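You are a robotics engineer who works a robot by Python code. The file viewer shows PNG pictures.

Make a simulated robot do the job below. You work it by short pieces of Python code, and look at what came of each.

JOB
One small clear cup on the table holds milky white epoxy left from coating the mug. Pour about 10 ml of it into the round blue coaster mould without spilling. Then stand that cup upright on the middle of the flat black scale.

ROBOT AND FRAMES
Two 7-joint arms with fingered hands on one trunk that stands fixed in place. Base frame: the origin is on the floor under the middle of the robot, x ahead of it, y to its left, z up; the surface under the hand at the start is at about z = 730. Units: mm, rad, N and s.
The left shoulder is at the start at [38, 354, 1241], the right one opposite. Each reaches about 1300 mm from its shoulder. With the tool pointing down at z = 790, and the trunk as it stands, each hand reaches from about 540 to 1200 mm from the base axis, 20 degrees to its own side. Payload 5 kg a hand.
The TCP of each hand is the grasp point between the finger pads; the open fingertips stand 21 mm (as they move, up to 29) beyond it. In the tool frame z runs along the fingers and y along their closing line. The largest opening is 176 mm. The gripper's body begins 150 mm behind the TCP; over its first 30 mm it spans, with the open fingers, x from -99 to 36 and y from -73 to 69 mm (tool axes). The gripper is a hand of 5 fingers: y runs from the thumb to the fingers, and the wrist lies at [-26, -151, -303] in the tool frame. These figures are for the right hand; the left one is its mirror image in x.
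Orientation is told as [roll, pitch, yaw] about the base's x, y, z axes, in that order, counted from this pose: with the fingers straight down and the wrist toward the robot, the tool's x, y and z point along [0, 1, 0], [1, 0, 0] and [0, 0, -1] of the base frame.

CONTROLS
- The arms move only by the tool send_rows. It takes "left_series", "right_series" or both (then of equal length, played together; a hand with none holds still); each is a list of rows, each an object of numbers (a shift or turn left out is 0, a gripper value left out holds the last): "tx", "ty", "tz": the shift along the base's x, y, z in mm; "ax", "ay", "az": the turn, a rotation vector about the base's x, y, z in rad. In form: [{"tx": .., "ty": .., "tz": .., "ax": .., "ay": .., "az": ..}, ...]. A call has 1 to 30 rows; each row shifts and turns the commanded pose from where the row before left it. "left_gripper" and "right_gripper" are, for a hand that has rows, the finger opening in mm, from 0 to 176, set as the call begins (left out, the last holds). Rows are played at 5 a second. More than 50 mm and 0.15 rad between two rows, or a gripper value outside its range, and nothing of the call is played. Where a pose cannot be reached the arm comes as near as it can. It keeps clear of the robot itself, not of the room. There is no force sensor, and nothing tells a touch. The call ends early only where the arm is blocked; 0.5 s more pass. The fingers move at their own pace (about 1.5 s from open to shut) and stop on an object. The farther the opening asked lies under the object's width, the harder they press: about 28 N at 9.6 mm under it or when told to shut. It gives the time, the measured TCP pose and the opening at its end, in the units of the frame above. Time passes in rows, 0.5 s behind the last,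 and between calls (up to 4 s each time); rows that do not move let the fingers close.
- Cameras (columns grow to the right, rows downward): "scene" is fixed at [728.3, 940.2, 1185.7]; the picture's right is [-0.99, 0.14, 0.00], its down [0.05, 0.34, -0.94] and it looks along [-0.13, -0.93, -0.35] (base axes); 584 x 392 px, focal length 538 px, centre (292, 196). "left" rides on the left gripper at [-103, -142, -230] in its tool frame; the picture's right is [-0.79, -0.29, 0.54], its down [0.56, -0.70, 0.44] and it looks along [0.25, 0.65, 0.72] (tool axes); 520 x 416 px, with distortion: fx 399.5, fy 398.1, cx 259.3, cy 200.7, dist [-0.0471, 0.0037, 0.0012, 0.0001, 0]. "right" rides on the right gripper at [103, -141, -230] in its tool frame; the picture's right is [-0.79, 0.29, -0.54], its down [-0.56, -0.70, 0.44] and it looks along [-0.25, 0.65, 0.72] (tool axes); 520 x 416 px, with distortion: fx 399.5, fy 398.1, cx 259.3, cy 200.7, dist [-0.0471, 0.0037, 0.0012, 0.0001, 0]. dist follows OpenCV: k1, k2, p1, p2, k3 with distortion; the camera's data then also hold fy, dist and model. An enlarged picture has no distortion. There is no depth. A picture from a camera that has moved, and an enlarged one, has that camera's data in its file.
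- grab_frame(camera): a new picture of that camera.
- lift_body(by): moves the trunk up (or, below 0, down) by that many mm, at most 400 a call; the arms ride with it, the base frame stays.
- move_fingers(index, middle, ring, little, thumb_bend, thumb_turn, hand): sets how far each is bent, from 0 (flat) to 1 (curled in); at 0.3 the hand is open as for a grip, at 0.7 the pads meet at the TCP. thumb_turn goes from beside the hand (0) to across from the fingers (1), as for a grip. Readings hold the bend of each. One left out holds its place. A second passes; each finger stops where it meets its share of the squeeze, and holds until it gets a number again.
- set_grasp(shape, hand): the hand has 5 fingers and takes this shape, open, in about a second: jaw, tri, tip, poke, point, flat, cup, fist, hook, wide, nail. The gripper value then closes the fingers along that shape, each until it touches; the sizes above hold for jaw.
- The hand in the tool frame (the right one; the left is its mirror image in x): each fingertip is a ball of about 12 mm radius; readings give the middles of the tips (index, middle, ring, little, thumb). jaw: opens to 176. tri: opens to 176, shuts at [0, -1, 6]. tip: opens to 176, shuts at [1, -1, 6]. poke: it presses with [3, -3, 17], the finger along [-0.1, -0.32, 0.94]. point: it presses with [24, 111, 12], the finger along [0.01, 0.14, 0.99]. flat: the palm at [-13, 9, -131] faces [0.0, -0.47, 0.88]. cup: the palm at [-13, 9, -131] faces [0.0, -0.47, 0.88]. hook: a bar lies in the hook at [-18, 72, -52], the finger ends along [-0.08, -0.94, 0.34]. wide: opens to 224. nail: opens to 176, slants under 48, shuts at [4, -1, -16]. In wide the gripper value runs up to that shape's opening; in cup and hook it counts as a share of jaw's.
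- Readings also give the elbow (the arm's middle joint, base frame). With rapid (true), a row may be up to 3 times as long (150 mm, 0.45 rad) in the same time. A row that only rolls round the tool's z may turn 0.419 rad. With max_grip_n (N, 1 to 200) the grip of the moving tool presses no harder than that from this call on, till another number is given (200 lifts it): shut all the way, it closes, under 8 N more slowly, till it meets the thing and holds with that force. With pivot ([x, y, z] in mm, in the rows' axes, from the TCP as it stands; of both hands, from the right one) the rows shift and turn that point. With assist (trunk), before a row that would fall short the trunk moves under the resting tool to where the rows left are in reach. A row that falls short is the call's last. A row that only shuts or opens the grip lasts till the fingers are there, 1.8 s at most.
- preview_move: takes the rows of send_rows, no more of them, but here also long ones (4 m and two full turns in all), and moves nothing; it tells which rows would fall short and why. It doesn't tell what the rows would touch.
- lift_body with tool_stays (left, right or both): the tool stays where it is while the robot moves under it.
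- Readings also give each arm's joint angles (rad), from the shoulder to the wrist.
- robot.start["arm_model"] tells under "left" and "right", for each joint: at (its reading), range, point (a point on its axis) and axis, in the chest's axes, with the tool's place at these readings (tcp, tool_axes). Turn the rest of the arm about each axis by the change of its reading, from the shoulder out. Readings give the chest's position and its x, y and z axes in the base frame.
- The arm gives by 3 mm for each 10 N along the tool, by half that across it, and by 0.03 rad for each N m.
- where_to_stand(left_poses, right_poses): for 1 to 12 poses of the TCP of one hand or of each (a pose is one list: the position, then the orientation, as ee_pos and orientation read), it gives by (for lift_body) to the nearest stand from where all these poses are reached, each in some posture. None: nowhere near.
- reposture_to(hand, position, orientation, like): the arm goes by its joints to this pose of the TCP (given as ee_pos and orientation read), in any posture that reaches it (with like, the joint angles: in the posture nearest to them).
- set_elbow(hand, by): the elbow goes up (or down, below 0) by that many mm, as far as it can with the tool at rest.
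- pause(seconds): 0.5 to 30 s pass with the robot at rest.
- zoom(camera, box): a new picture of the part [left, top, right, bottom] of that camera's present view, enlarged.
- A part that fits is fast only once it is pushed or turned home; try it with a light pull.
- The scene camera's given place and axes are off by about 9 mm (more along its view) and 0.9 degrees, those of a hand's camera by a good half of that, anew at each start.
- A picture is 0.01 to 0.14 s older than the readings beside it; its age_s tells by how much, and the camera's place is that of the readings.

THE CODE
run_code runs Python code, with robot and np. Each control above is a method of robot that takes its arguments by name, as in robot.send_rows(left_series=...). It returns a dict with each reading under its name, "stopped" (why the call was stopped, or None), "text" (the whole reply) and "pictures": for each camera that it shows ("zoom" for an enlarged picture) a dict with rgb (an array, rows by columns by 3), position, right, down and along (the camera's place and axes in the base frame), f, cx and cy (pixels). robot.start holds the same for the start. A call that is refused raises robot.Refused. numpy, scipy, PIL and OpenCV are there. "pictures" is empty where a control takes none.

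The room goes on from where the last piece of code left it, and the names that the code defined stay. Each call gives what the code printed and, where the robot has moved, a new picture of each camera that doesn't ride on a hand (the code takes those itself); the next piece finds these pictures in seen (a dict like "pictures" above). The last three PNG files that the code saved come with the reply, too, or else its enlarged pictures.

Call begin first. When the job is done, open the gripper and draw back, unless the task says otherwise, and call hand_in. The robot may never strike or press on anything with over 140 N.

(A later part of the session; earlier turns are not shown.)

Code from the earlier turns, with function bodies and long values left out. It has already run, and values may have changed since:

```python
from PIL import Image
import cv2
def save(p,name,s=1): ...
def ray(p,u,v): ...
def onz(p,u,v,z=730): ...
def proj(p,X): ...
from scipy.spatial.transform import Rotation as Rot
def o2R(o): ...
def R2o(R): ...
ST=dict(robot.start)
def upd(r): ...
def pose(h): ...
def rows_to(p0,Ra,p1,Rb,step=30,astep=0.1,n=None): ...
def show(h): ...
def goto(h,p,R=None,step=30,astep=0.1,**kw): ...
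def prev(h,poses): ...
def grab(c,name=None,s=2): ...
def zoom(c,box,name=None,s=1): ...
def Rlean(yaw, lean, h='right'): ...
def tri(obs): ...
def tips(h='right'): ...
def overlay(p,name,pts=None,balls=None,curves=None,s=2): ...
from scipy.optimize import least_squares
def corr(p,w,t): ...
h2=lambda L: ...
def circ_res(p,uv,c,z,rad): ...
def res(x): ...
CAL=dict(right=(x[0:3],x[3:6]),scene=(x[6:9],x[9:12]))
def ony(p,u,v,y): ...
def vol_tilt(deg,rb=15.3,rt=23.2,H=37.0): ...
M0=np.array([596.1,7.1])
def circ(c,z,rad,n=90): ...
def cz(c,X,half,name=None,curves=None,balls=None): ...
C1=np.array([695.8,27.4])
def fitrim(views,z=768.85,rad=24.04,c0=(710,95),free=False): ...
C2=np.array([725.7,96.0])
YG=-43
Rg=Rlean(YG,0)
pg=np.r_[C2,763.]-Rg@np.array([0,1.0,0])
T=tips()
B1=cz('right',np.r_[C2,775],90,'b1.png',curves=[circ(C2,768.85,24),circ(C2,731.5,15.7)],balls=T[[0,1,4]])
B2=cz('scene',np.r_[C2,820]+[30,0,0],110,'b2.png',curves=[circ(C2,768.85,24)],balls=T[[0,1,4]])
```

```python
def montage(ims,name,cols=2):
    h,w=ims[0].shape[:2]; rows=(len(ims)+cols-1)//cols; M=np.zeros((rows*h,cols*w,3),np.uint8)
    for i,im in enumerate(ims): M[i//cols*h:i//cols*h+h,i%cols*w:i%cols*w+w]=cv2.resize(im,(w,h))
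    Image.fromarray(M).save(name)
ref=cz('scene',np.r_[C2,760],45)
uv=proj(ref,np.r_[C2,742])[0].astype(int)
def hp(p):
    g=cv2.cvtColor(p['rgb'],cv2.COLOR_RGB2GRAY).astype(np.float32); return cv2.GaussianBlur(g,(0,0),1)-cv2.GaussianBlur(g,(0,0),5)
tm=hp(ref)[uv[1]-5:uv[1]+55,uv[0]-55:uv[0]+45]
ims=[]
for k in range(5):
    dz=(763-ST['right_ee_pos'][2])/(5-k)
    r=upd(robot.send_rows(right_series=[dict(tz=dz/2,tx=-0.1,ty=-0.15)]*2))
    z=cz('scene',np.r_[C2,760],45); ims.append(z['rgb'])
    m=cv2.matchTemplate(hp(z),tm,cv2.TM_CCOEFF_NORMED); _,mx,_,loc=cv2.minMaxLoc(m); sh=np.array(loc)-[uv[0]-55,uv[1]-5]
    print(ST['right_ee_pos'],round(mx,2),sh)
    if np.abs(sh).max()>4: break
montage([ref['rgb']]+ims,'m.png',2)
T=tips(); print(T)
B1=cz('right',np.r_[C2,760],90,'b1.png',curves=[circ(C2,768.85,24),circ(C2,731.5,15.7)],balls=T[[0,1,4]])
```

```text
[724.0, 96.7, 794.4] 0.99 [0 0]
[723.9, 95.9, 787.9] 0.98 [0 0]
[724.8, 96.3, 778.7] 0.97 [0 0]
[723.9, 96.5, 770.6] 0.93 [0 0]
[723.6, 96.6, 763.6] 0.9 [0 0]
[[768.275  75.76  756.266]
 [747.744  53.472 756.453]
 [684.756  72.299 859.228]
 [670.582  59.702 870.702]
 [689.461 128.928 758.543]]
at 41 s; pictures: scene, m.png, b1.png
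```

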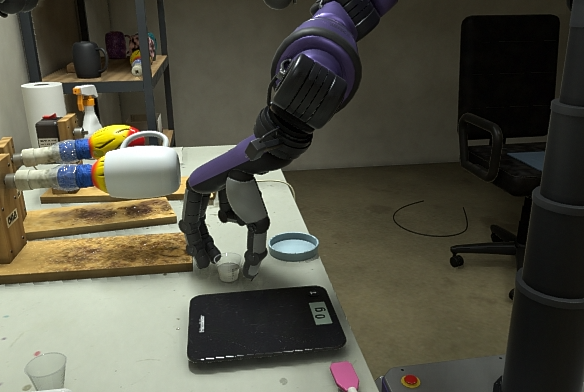

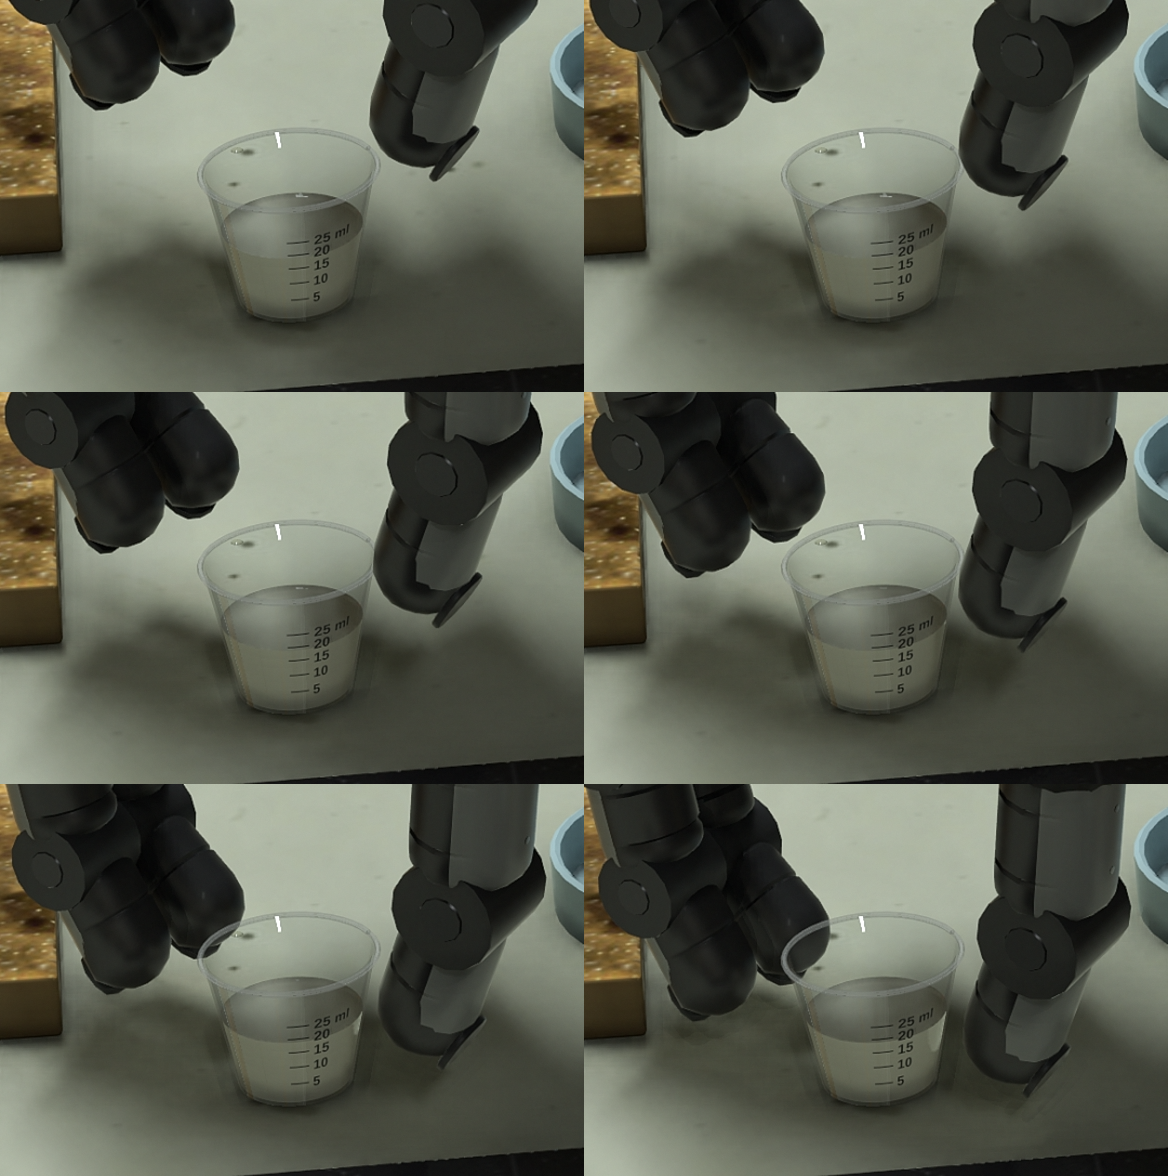

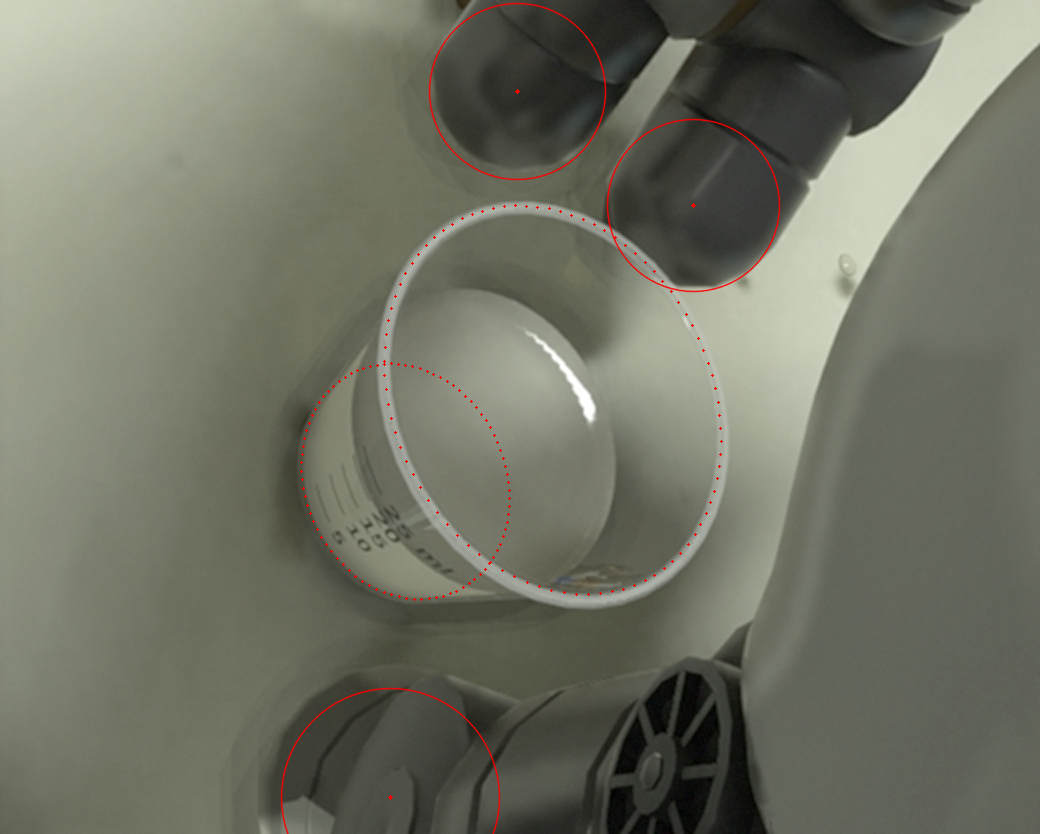

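```python
r=upd(robot.send_rows(right_series=[dict(tx=0)],right_gripper=49,max_grip_n=4)); show('right')
T=tips(); print(ST['right_fingertips'])
print('tip radii from cup axis',np.linalg.norm(T[[0,1,4],:2]-C2,axis=1),T[[0,1,4],2]-731.5)
B1=cz('right',np.r_[C2,760],90,'b1.png',curves=[circ(C2,768.85,24)],balls=T[[0,1,4]])
B2=cz('scene',np.r_[C2,760],45,'b2.png')
```

```text
right pos [724.0, 96.8, 763.1] ori [0.007, 0.003, -0.751] gap 48.3 q [0.972, -0.14, -1.536, 1.11, 0.387, -1.709, 2.047] elbow [424.1, -248.2, 1164.2]
[[14.8, 36.4, 7.2], [-14.2, 34.8, 5.5], [-42.3, -11.8, -101.2], [-63.7, -13.2, -113.2], [0.4, -35.6, 5.9]]
tip radii from cup axis [37.42  36.136 37.406] [24.395 25.896 25.81 ]
at 42 s; pictures: scene, b1.png, b2.png
```

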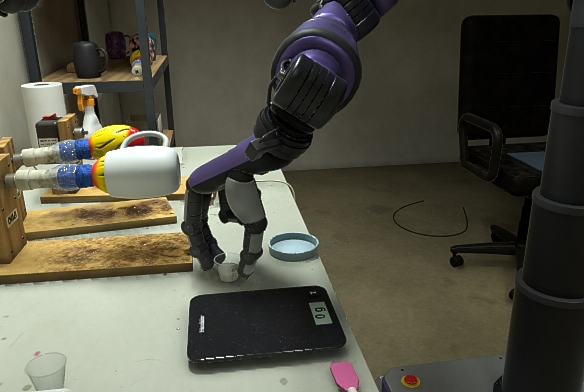

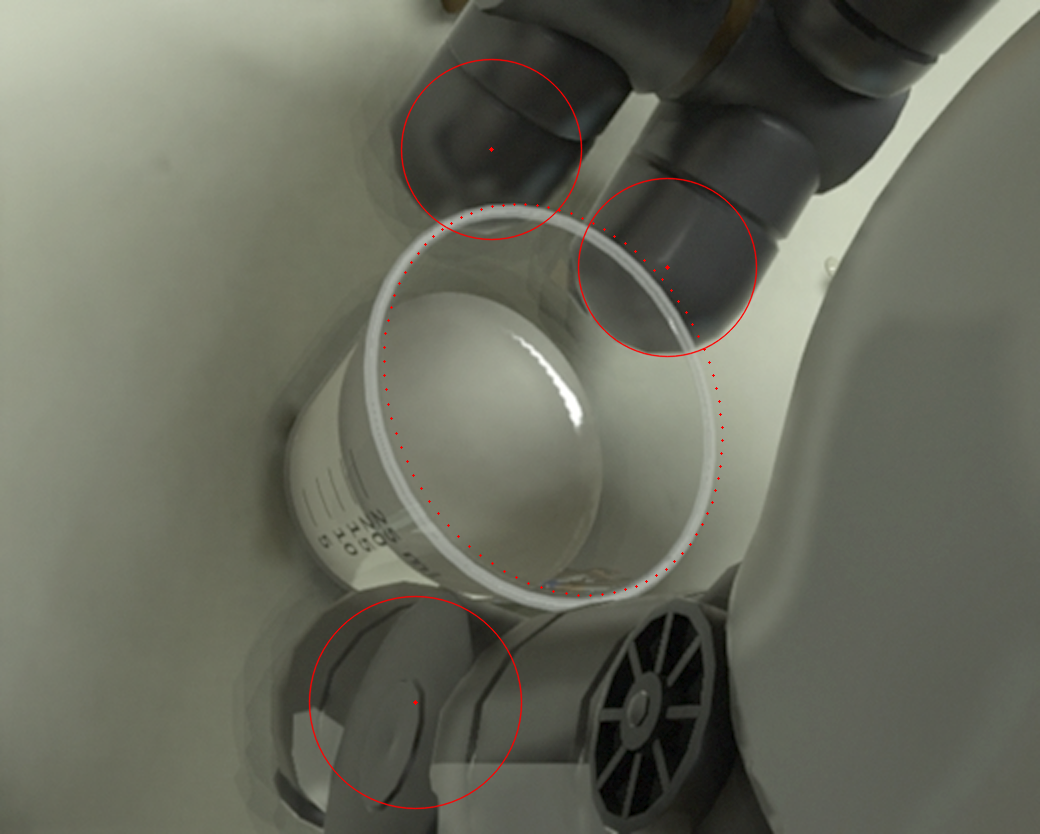

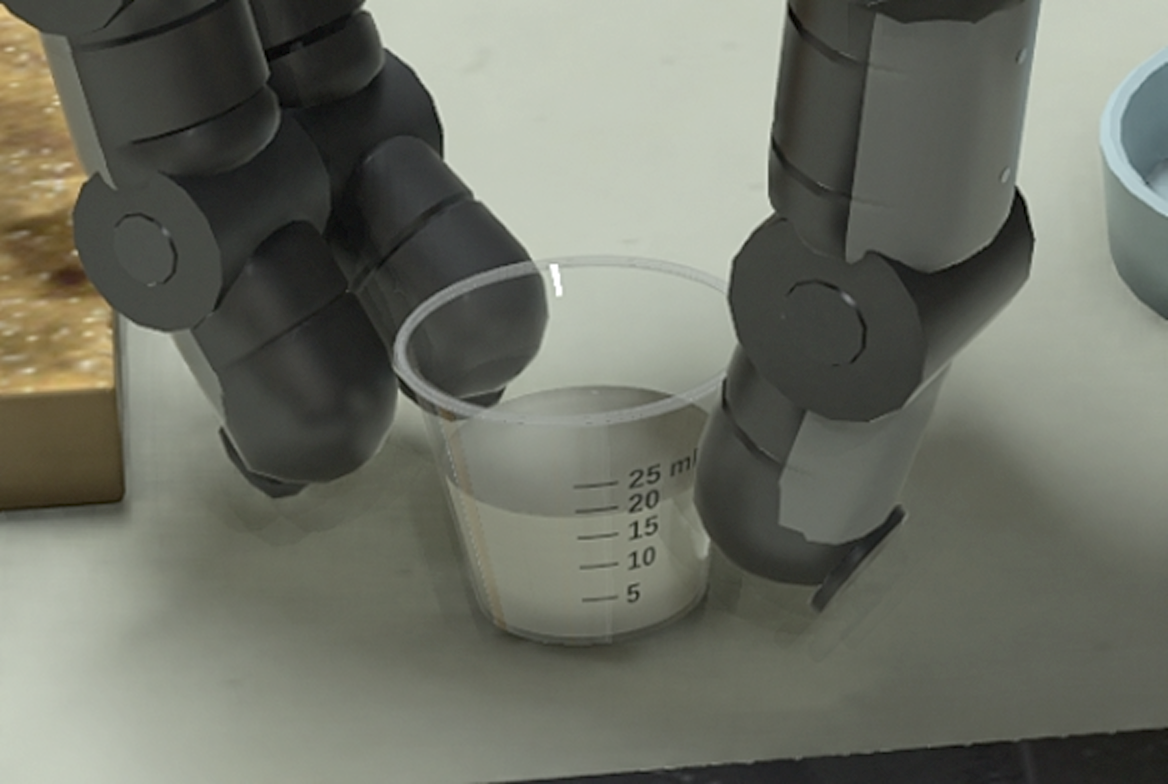

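```python
r=upd(robot.send_rows(right_series=[dict(tx=0)]*5,right_gripper=0,max_grip_n=4)); show('right')
print(ST['right_fingertips'],ST['right_bend'])
r=upd(robot.pause(seconds=1.5)); show('right')
T=tips(); print(ST['right_fingertips'],ST['right_bend'])
print('tip radii from cup axis',np.linalg.norm(T[[0,1,4],:2]-C2,axis=1),T[[0,1,4],2]-731.5)
B1=cz('right',np.r_[C2,760],90,'b1.png',curves=[circ(C2,768.85,24),circ(C2,731.5,15.7)],balls=T[[0,1,4]])
B2=cz('scene',np.r_[C2,760],45,'b2.png')
```

```text
right pos [724.0, 96.8, 763.1] ori [0.007, 0.003, -0.751] gap 34.6 q [0.972, -0.14, -1.536, 1.11, 0.387, -1.709, 2.047] elbow [424.1, -248.2, 1164.2]
[[15.0, 30.6, 7.2], [-14.4, 28.8, 6.5], [-43.3, -12.2, -104.2], [-64.3, -11.5, -115.2], [-0.2, -31.0, 5.3]] [0.62, 0.62, 0.98, 0.99, 0.62, 1.0]
right pos [724.0, 96.8, 763.1] ori [0.007, 0.003, -0.751] gap 35.6 q [0.972, -0.14, -1.536, 1.11, 0.387, -1.709, 2.047] elbow [424.1, -248.2, 1164.2]
[[15.3, 28.7, 5.3], [-14.4, 28.8, 6.5], [-44.3, -10.4, -107.9], [-63.9, -11.9, -118.1], [-0.2, -31.0, 5.3]] [0.62, 0.62, 0.99, 1.0, 0.62, 1.0]
tip radii from cup axis [30.68  30.845 32.813] [26.321 24.913 26.392]
at 45 s; pictures: scene, b1.png, b2.png
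```

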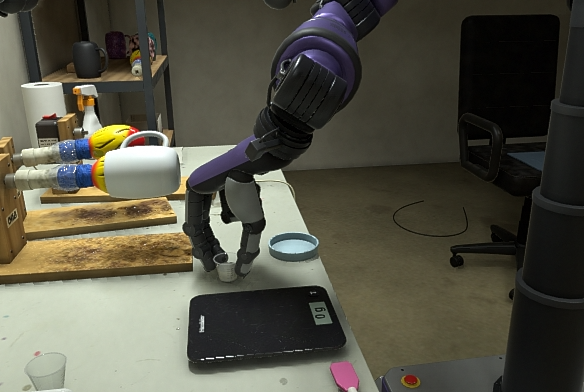

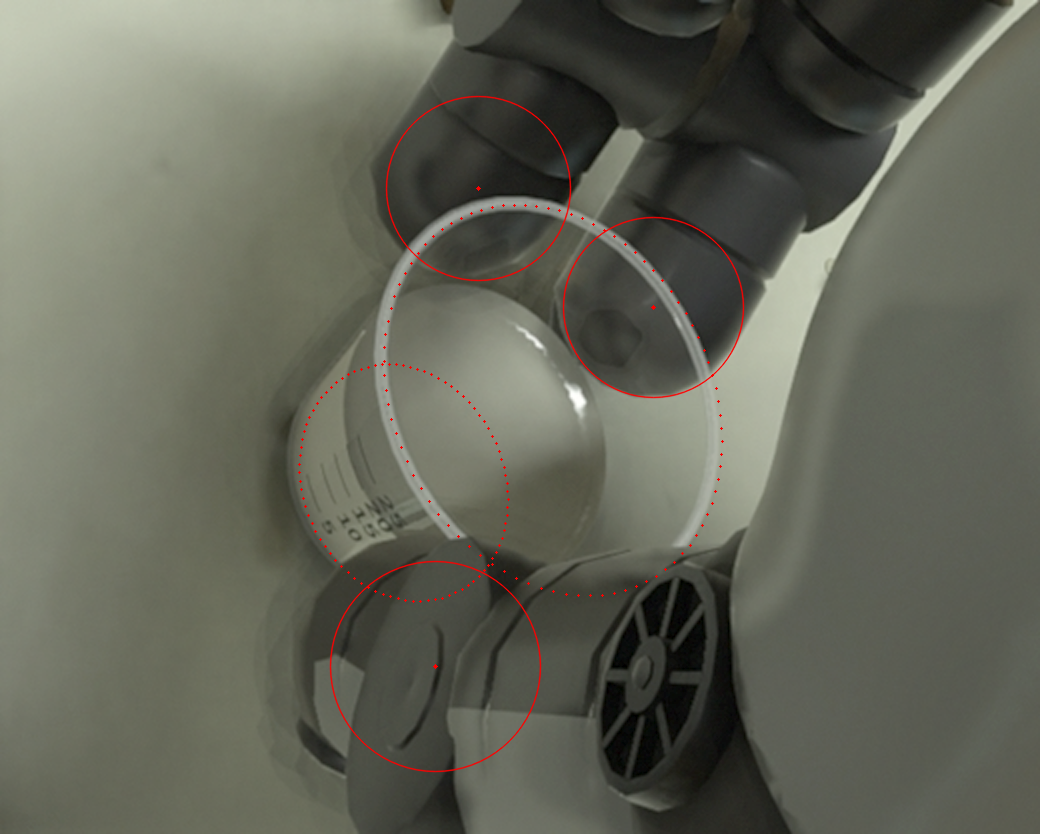

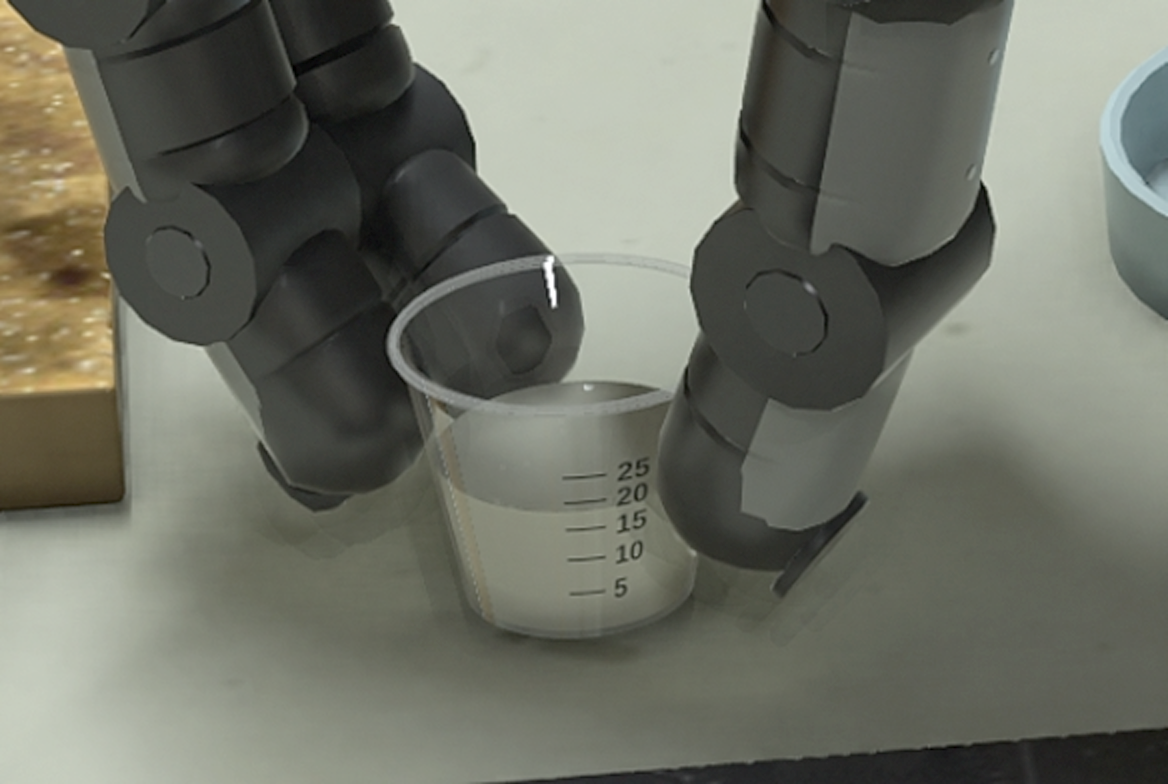

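```python
def toolbox(h,Xt,half):
    p,R=pose(h); return cz(h,p+R@np.array(Xt,float),half)
HB=[170,235,330,363]
H0=zoom('right',HB)
r=upd(robot.send_rows(right_series=[dict(tz=2)]*2+[dict(tz=4)]*3)); show('right')
H1=zoom('right',HB); S1=cz('scene',np.r_[C2,770],45)
r=upd(robot.send_rows(right_series=[dict(tz=4,tx=-2)]*2+[dict(tz=5,tx=-5)]*5+[dict(tz=2,tx=-2)])); show('right')
H2=zoom('right',HB); S2=cz('scene',np.array(ST['right_ee_pos']),45)
montage([H0['rgb'],H1['rgb'],H2['rgb']],'m.png',3); montage([S1['rgb'],S2['rgb']],'m2.png',2)
print(ST['right_fingertips'])
```

```text
right pos [723.8, 96.8, 777.9] ori [0.006, 0.002, -0.751] gap 35.6 q [0.983, -0.131, -1.522, 1.143, 0.391, -1.737, 2.044] elbow [429.9, -252.1, 1168.0]
right pos [693.3, 97.5, 814.6] ori [0.006, 0.0, -0.751] gap 35.6 q [0.993, -0.099, -1.515, 1.288, 0.408, -1.845, 2.08] elbow [433.1, -266.6, 1168.7]
[[15.3, 28.7, 5.3], [-14.4, 28.8, 6.5], [-44.2, -8.6, -109.2], [-64.2, -10.5, -118.1], [-0.2, -31.0, 5.3]]
at 48 s; pictures: scene, m.png, m2.png
```

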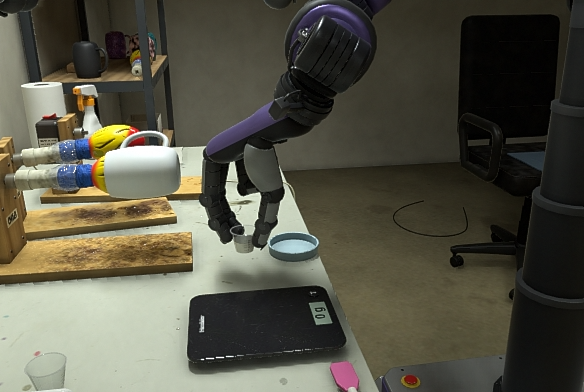

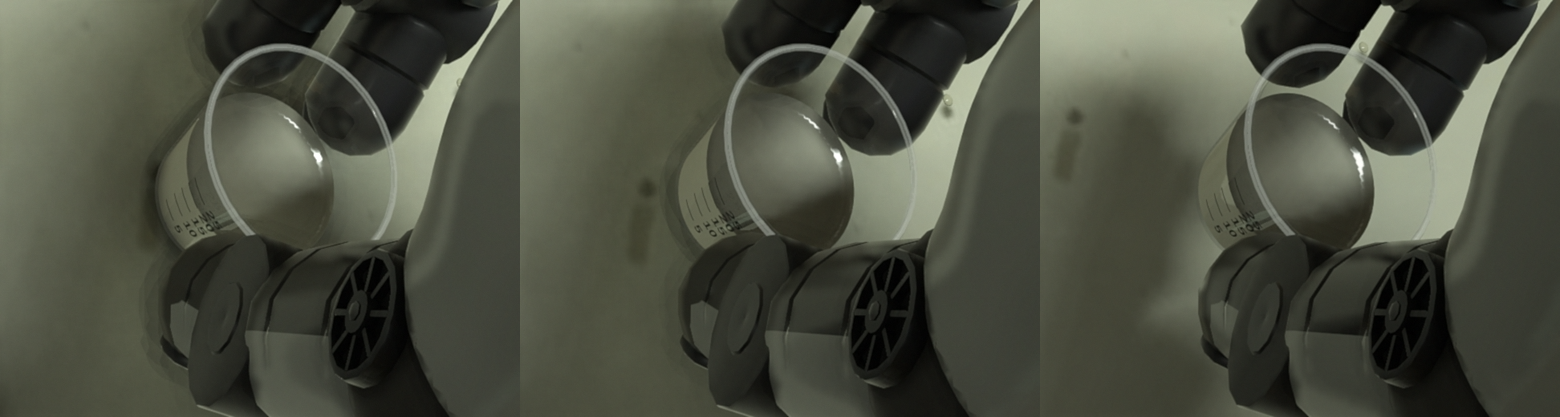

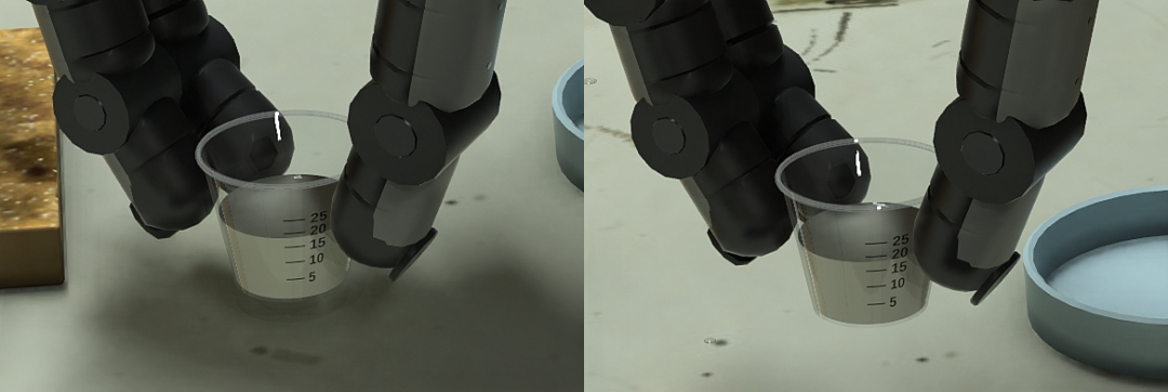

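```python
def smooth_rows(p0,Ra,p1,Rb,n):
    d=np.array(p1,float)-p0; w=Rot.from_matrix(Rb@Ra.T).as_rotvec()
    t=np.linspace(0,1,n+1); f=np.diff(0.5*t+0.5*(3*t*t-2*t**3))
    return [dict(tx=d[0]*k,ty=d[1]*k,tz=d[2]*k,ax=w[0]*k,ay=w[1]*k,az=w[2]*k) for k in f]
def glide(p,R,n,h='right',**kw):
    p0,Ra=pose(h); rows=smooth_rows(p0,Ra,p,R,n)
    pv=robot.preview_move(**{h+'_series':rows})
    if not pv['text'].startswith('every row'): print(pv['text']); raise RuntimeError('reach')
    r=upd(robot.send_rows(**{h+'_series':rows},**kw)); show(h); return r
YP=35
glide([650,50,818],Rlean(-10,0),16)
glide([608,-8,818],Rlean(YP,0),20)
E1=corr(grab('right'),*CAL['right'])
overlay(E1,'e1.png',curves=[circ(M0,748.8,49.4)])
E2=cz('scene',np.r_[M0,780],70,'e2.png',curves=[circ(M0,748.8,49.4)])
H3=corr(zoom('right',[195,240,305,328],'h3.png',2),*CAL['right']); P3=pose('right')
```

```text
right pos [648.7, 47.8, 817.2] ori [-0.005, 0.008, -0.183] gap 35.6 q [1.054, 0.178, -1.651, 1.703, 0.394, -1.609, 1.772] elbow [452.4, -405.6, 1188.3]
right pos [609.7, -8.1, 818.3] ori [0.002, -0.004, 0.615] gap 35.4 q [1.194, 0.49, -1.817, 1.932, 0.449, -0.988, 1.204] elbow [441.4, -556.6, 1257.9]
at 56 s; pictures: scene, e1.png, e2.png, h3.png
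```

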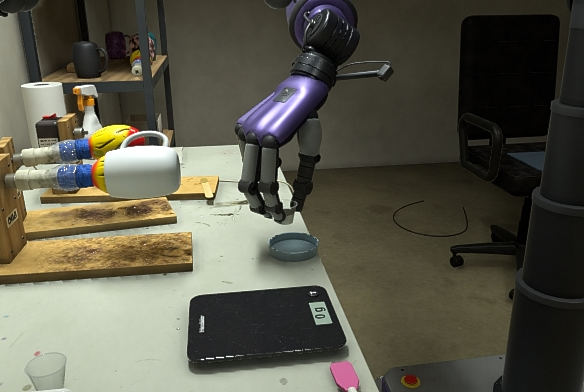

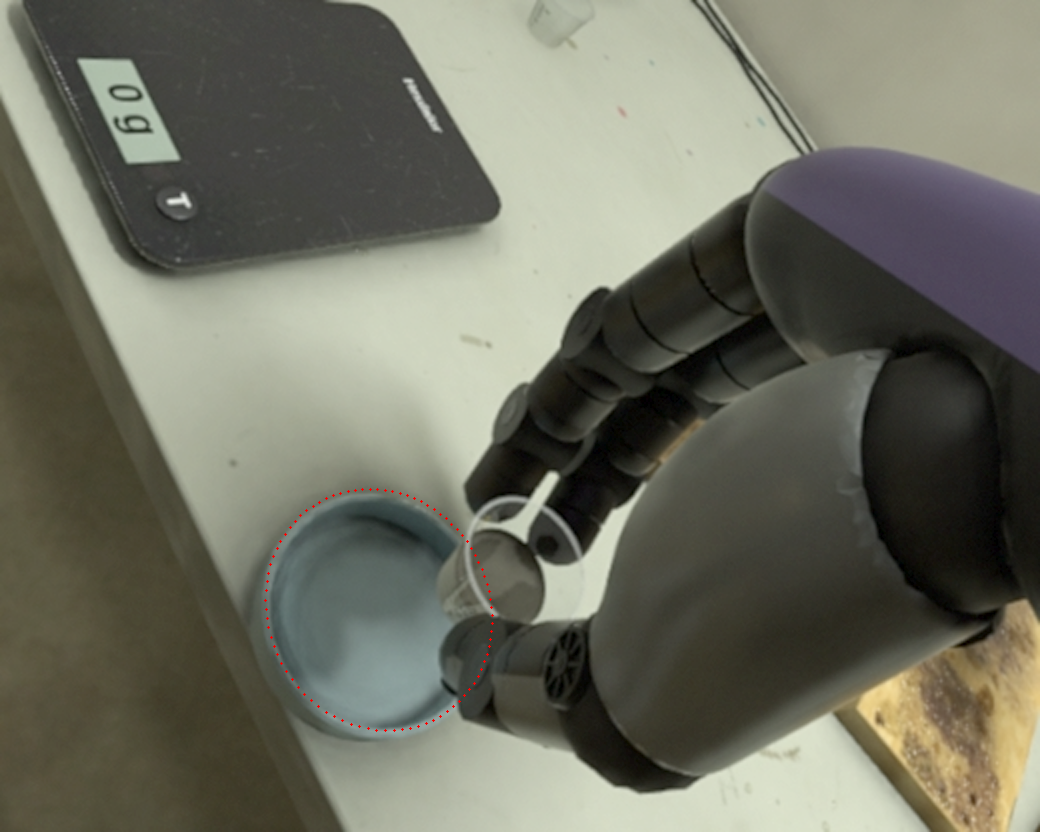

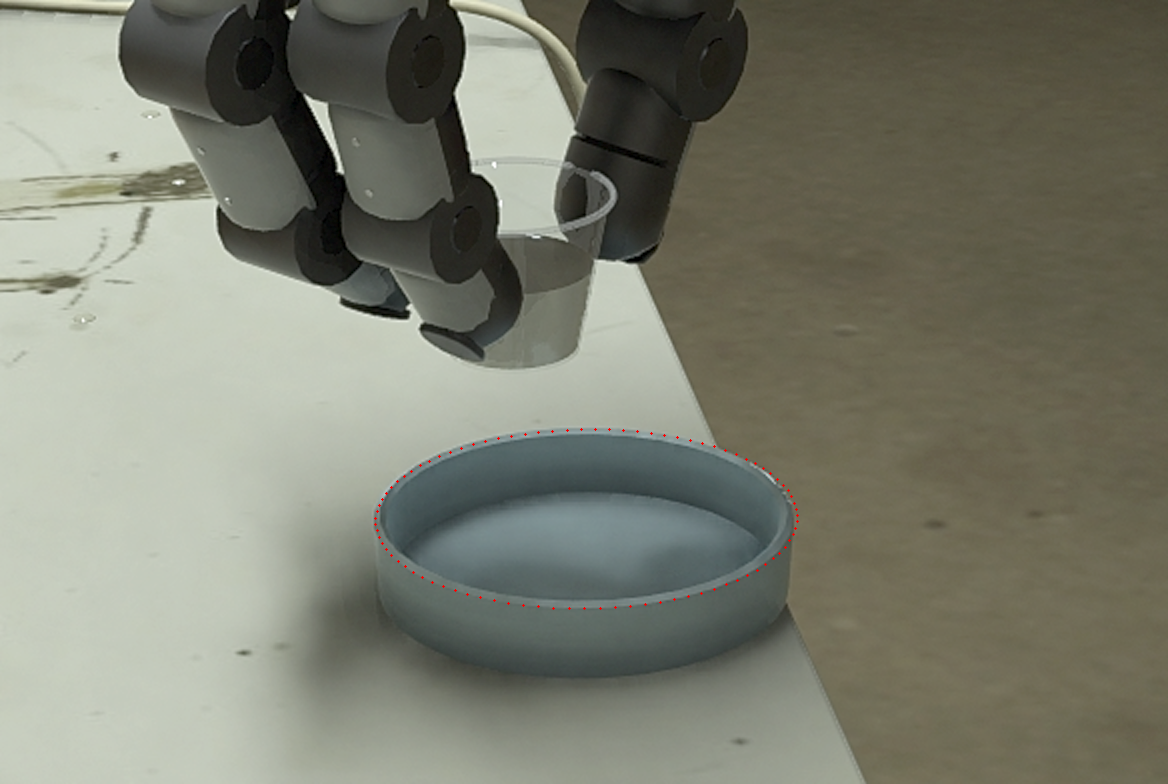

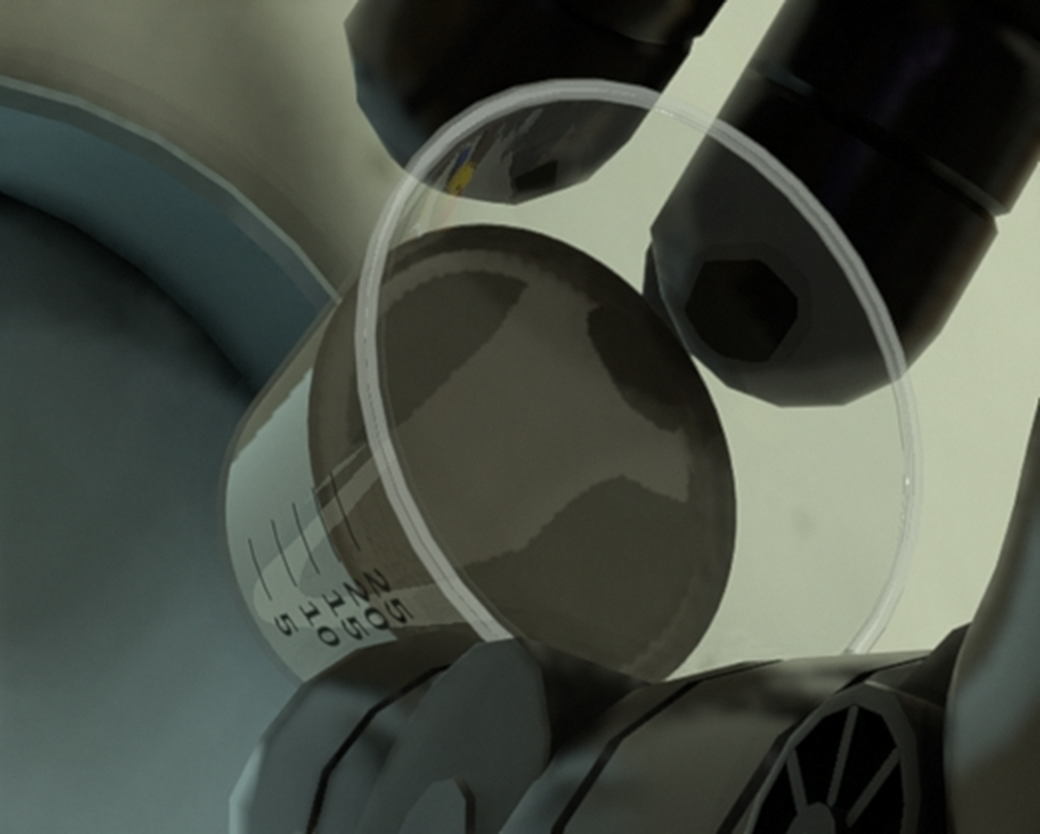

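```python
def intool(p,P_):
    q=dict(p); t,R=P_; q['position']=R.T@(p['position']-t)
    for k in('right','down','along'): q[k]=R.T@p[k]
    return q
def curve_res(p,uv,C):
    U=proj(p,C); out=[]; mmpx=((C.mean(0)-p['position'])@p['along'])/p['f']
    for u in uv:
        i=np.argmin(np.linalg.norm(U[:-1]-u,axis=1)); t=U[i+1]-U[i-1 if i>0 else -2]; t/=np.linalg.norm(t)
        out.append(((u-U[i])[0]*t[1]-(u-U[i])[1]*t[0])*mmpx)
    return np.array(out)
TH=np.linspace(0,2*np.pi,721)
def cupframe(x):  # base centre, axes (z up the cup, x toward the lip) in tool frame
    return x[:3],Rot.from_rotvec([x[3],x[4],0]).as_matrix()@np.diag([1,-1,-1.])
def cupcirc(x,z,rad):
    o,A=cupframe(x); return o+np.stack([rad*np.cos(TH),rad*np.sin(TH),0*TH+z],1)@A.T
Ht=intool(H3,P3)
rimuv=h2([(580,89),(500,107),(420,168),(375,260),(365,350),(385,460),(430,560),(490,630),(660,101),(750,152),(830,240),(890,350),(913,480),(895,580),(860,645)])
baseuv=h2([(219,490),(226,560),(255,630),(290,675),(228,445)])
liquv=h2([(490,224),(400,243),(335,310),(309,410),(322,510),(365,590),(580,247),(660,315),(715,410),(736,520),(720,615),(685,670)])
def f(x): return np.r_[curve_res(Ht,rimuv,cupcirc(x,37.34,24.04)),curve_res(Ht,baseuv,cupcirc(x,0,15.71)),curve_res(Ht,liquv,cupcirc(x,20.56,19.23))]
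so=least_squares(f,[0,2,31,0,0],x_scale=[1,1,1,.02,.02]); XC=so.x; print(XC,np.degrees(XC[3:]),np.abs(so.fun).max())
o,A=cupframe(XC); LIP=o+A@np.array([24.3,0,37.8]); print('lip',LIP)
Idir=Rlean(YP,0)[:,0]
def pourpose(deg,zl):
    R=Rlean(YP,deg); L=np.r_[M0,zl]+2*Idir; return L-R@LIP,R
for d,zl in [(15,800),(30,788),(45,780),(60,778)]: print(d,pourpose(d,zl)[0])
prev('right',[pourpose(d,zl) for d,zl in [(15,800),(30,788),(45,780),(65,778)]])
glide(*pourpose(30,790),20)
E2=cz('scene',np.r_[M0,775],60,'e2.png')
E1=corr(grab('right'),*CAL['right']); p,R=pose('right'); L=p+R@LIP; print(L)
overlay(E1,'e1.png',curves=[circ(M0,748.8,49.4)],pts=[L,[L[0],L[1],734]])
H4=corr(zoom('right',[195,240,305,328],'h4.png',2),*CAL['right']); P4=pose('right')
```

```text
[ 0.631 -0.329 31.774  0.008  0.011] [0.456 0.639] 0.48742919934770407
lip [24.508 -0.027 -6.293]
15 [609.488 -11.973 800.264]
30 [608.954 -11.21  794.804]
45 [607.467  -9.087 792.88 ]
60 [605.13   -5.749 796.078]
every row is in reach
right fingertips at the last pose, as now bent (base frame): [[628.0, 14.0, 779.0], [634.0, 3.0, 807.0], [550.0, 57.0, 883.0], [549.0, 55.0, 904.0], [581.0, -25.0, 794.0]]
right pos [608.1, -12.1, 795.0] ori [-0.523, 0.001, 0.615] gap 33.7 q [1.187, 0.199, -1.977, 1.855, 0.244, -1.513, 1.19] elbow [476.0, -419.6, 1239.4]
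[594.009   7.79  788.211]
at 64 s; pictures: scene, e2.png, e1.png, h4.png
```

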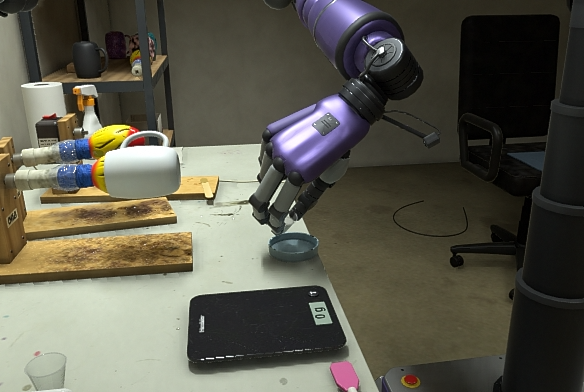

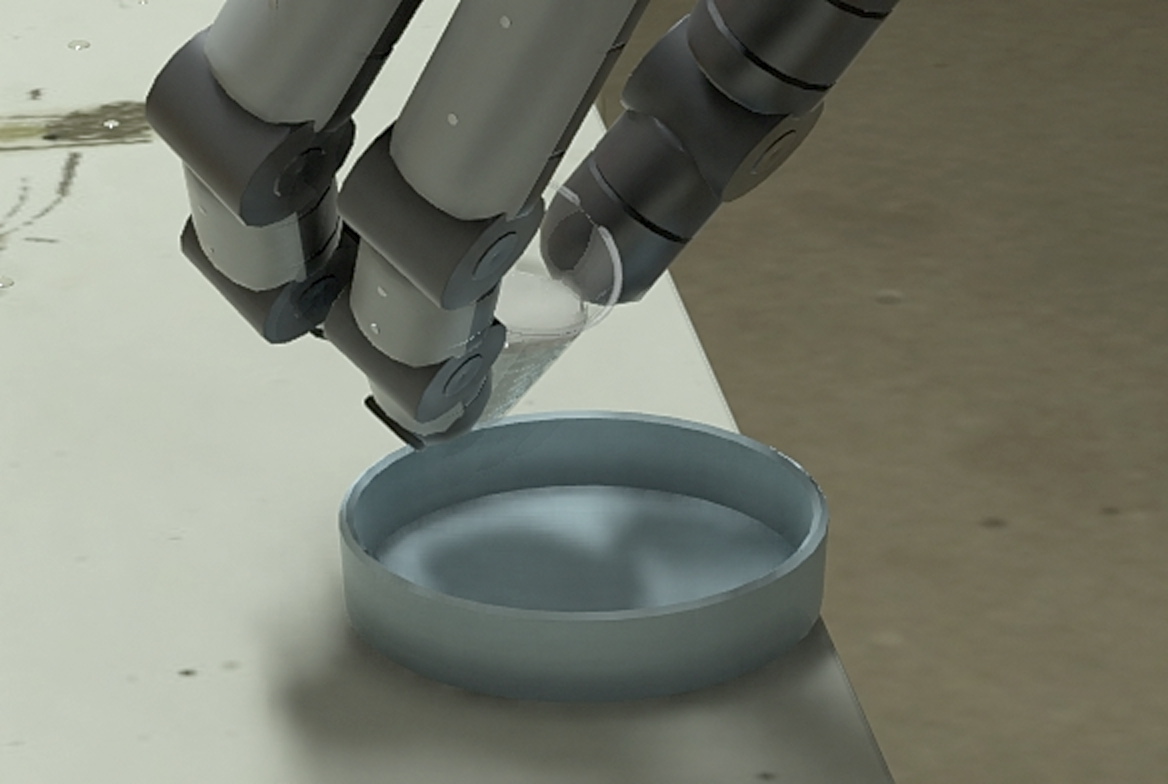

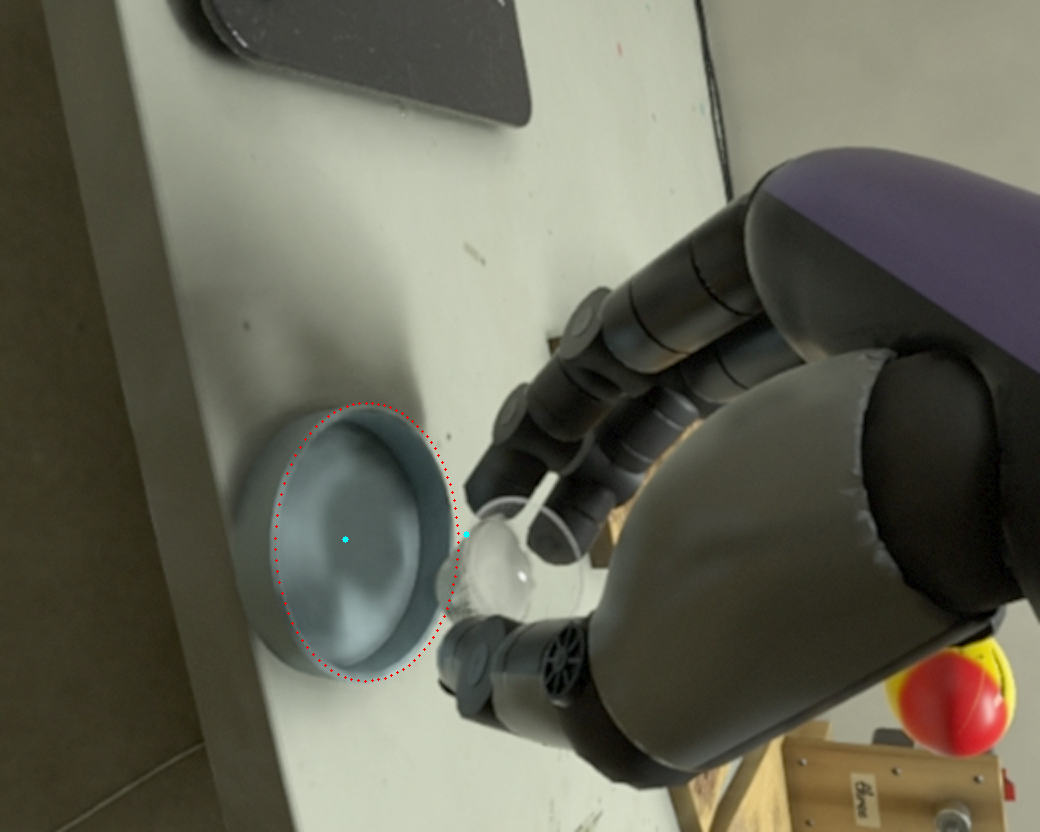

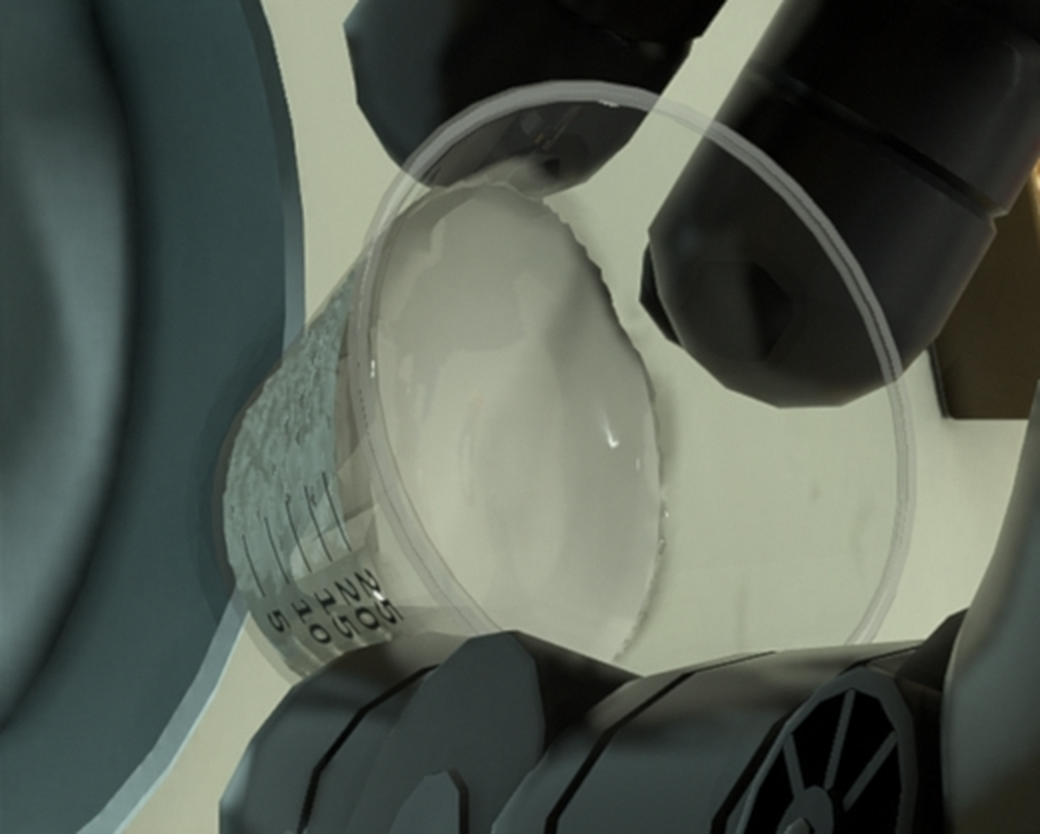

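```python
def pourpose(deg,zl,fw=7):
    R=Rlean(YP,deg); L=np.r_[M0,zl]+fw*Idir; return L-R@LIP,R
def tilt():
    p,R=pose('right'); o,A=cupframe(XC); a=R@A[:,2]; return np.degrees(np.arccos(a[2])),p+R@LIP
def look():
    a=zoom('right',[130,200,310,344]); b=cz('scene',np.r_[M0,765],45)
    return a,b
def strip(L,name):
    ims=[]
    for a,b in L:
        g=lambda im:(255*(im/255.)**0.75).astype(np.uint8)
        ims.append(np.hstack([g(cv2.resize(a['rgb'],(490,392))),g(b['rgb'])]))
    montage(ims,name,1)
L=[]
glide(*pourpose(37,782),6); print(ST['time_s'],tilt()); L.append(look())
glide(*pourpose(45,779),8); print(ST['time_s'],tilt()); L.append(look())
upd(robot.pause(seconds=2)); print(ST['time_s'],tilt()); L.append(look())
strip(L,'m.png')
```

```text
right pos [606.4, -5.8, 791.4] ori [-0.646, -0.003, 0.611] gap 33.7 q [1.178, 0.11, -2.026, 1.801, 0.22, -1.621, 1.183] elbow [476.6, -375.7, 1230.0]
69.4 (np.float64(36.374648575231724), array([593.001,  13.334, 781.671]))
right pos [604.7, -4.8, 792.1] ori [-0.781, 0.005, 0.605] gap 34.2 q [1.161, 0.028, -2.07, 1.737, 0.202, -1.733, 1.143] elbow [473.2, -337.1, 1221.0]
73.5 (np.float64(44.11495955776739), array([592.206,  13.109, 779.316]))
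77.2 (np.float64(44.454074355679765), array([592.577,  13.164, 779.385]))
at 79 s; pictures: scene, m.png
```

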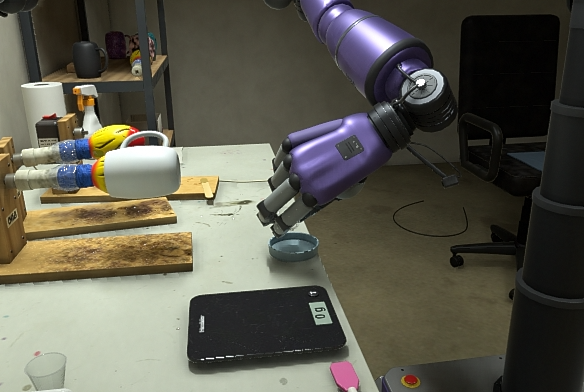

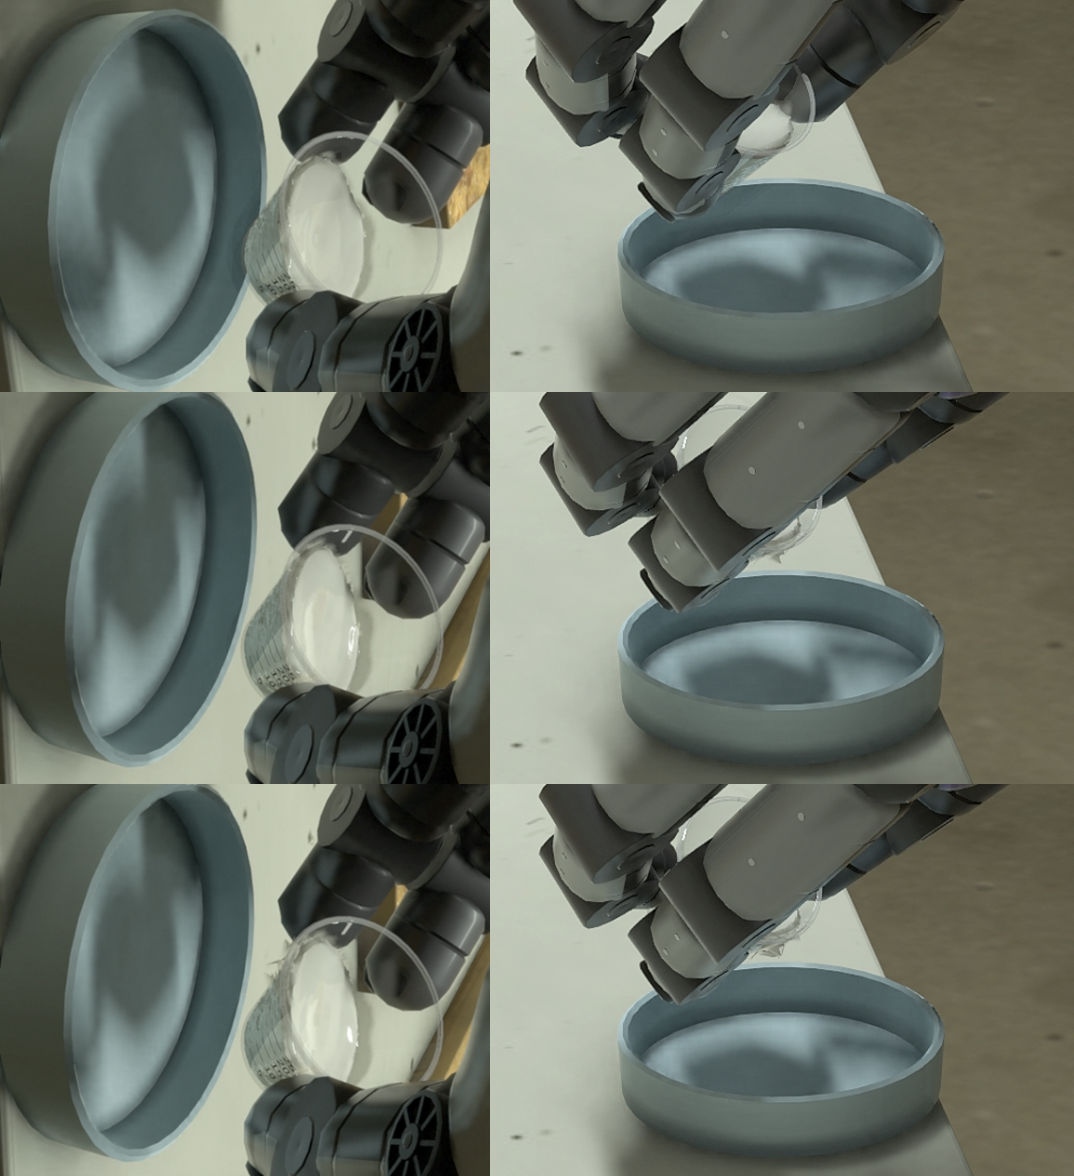

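```python
L=[]
L.append(look())
glide(*pourpose(52.5,776),6); print(ST['time_s'],tilt()); L.append(look())
upd(robot.pause(seconds=2)); print(ST['time_s'],tilt()); L.append(look())
strip(L,'m.png')
H5=corr(zoom('right',[175,230,305,334],'h5.png',2),*CAL['right']); P5=pose('right')
```

```text
right pos [603.1, -3.9, 792.3] ori [-0.909, 0.003, 0.61] gap 34.3 q [1.11, -0.028, -2.086, 1.667, 0.136, -1.824, 1.07] elbow [457.9, -310.6, 1198.2]
86.9 (np.float64(51.44633351844686), array([591.568,  12.472, 776.833]))
90.6 (np.float64(51.56091552494927), array([591.269,  12.435, 776.693]))
at 91 s; pictures: scene, m.png, h5.png
```

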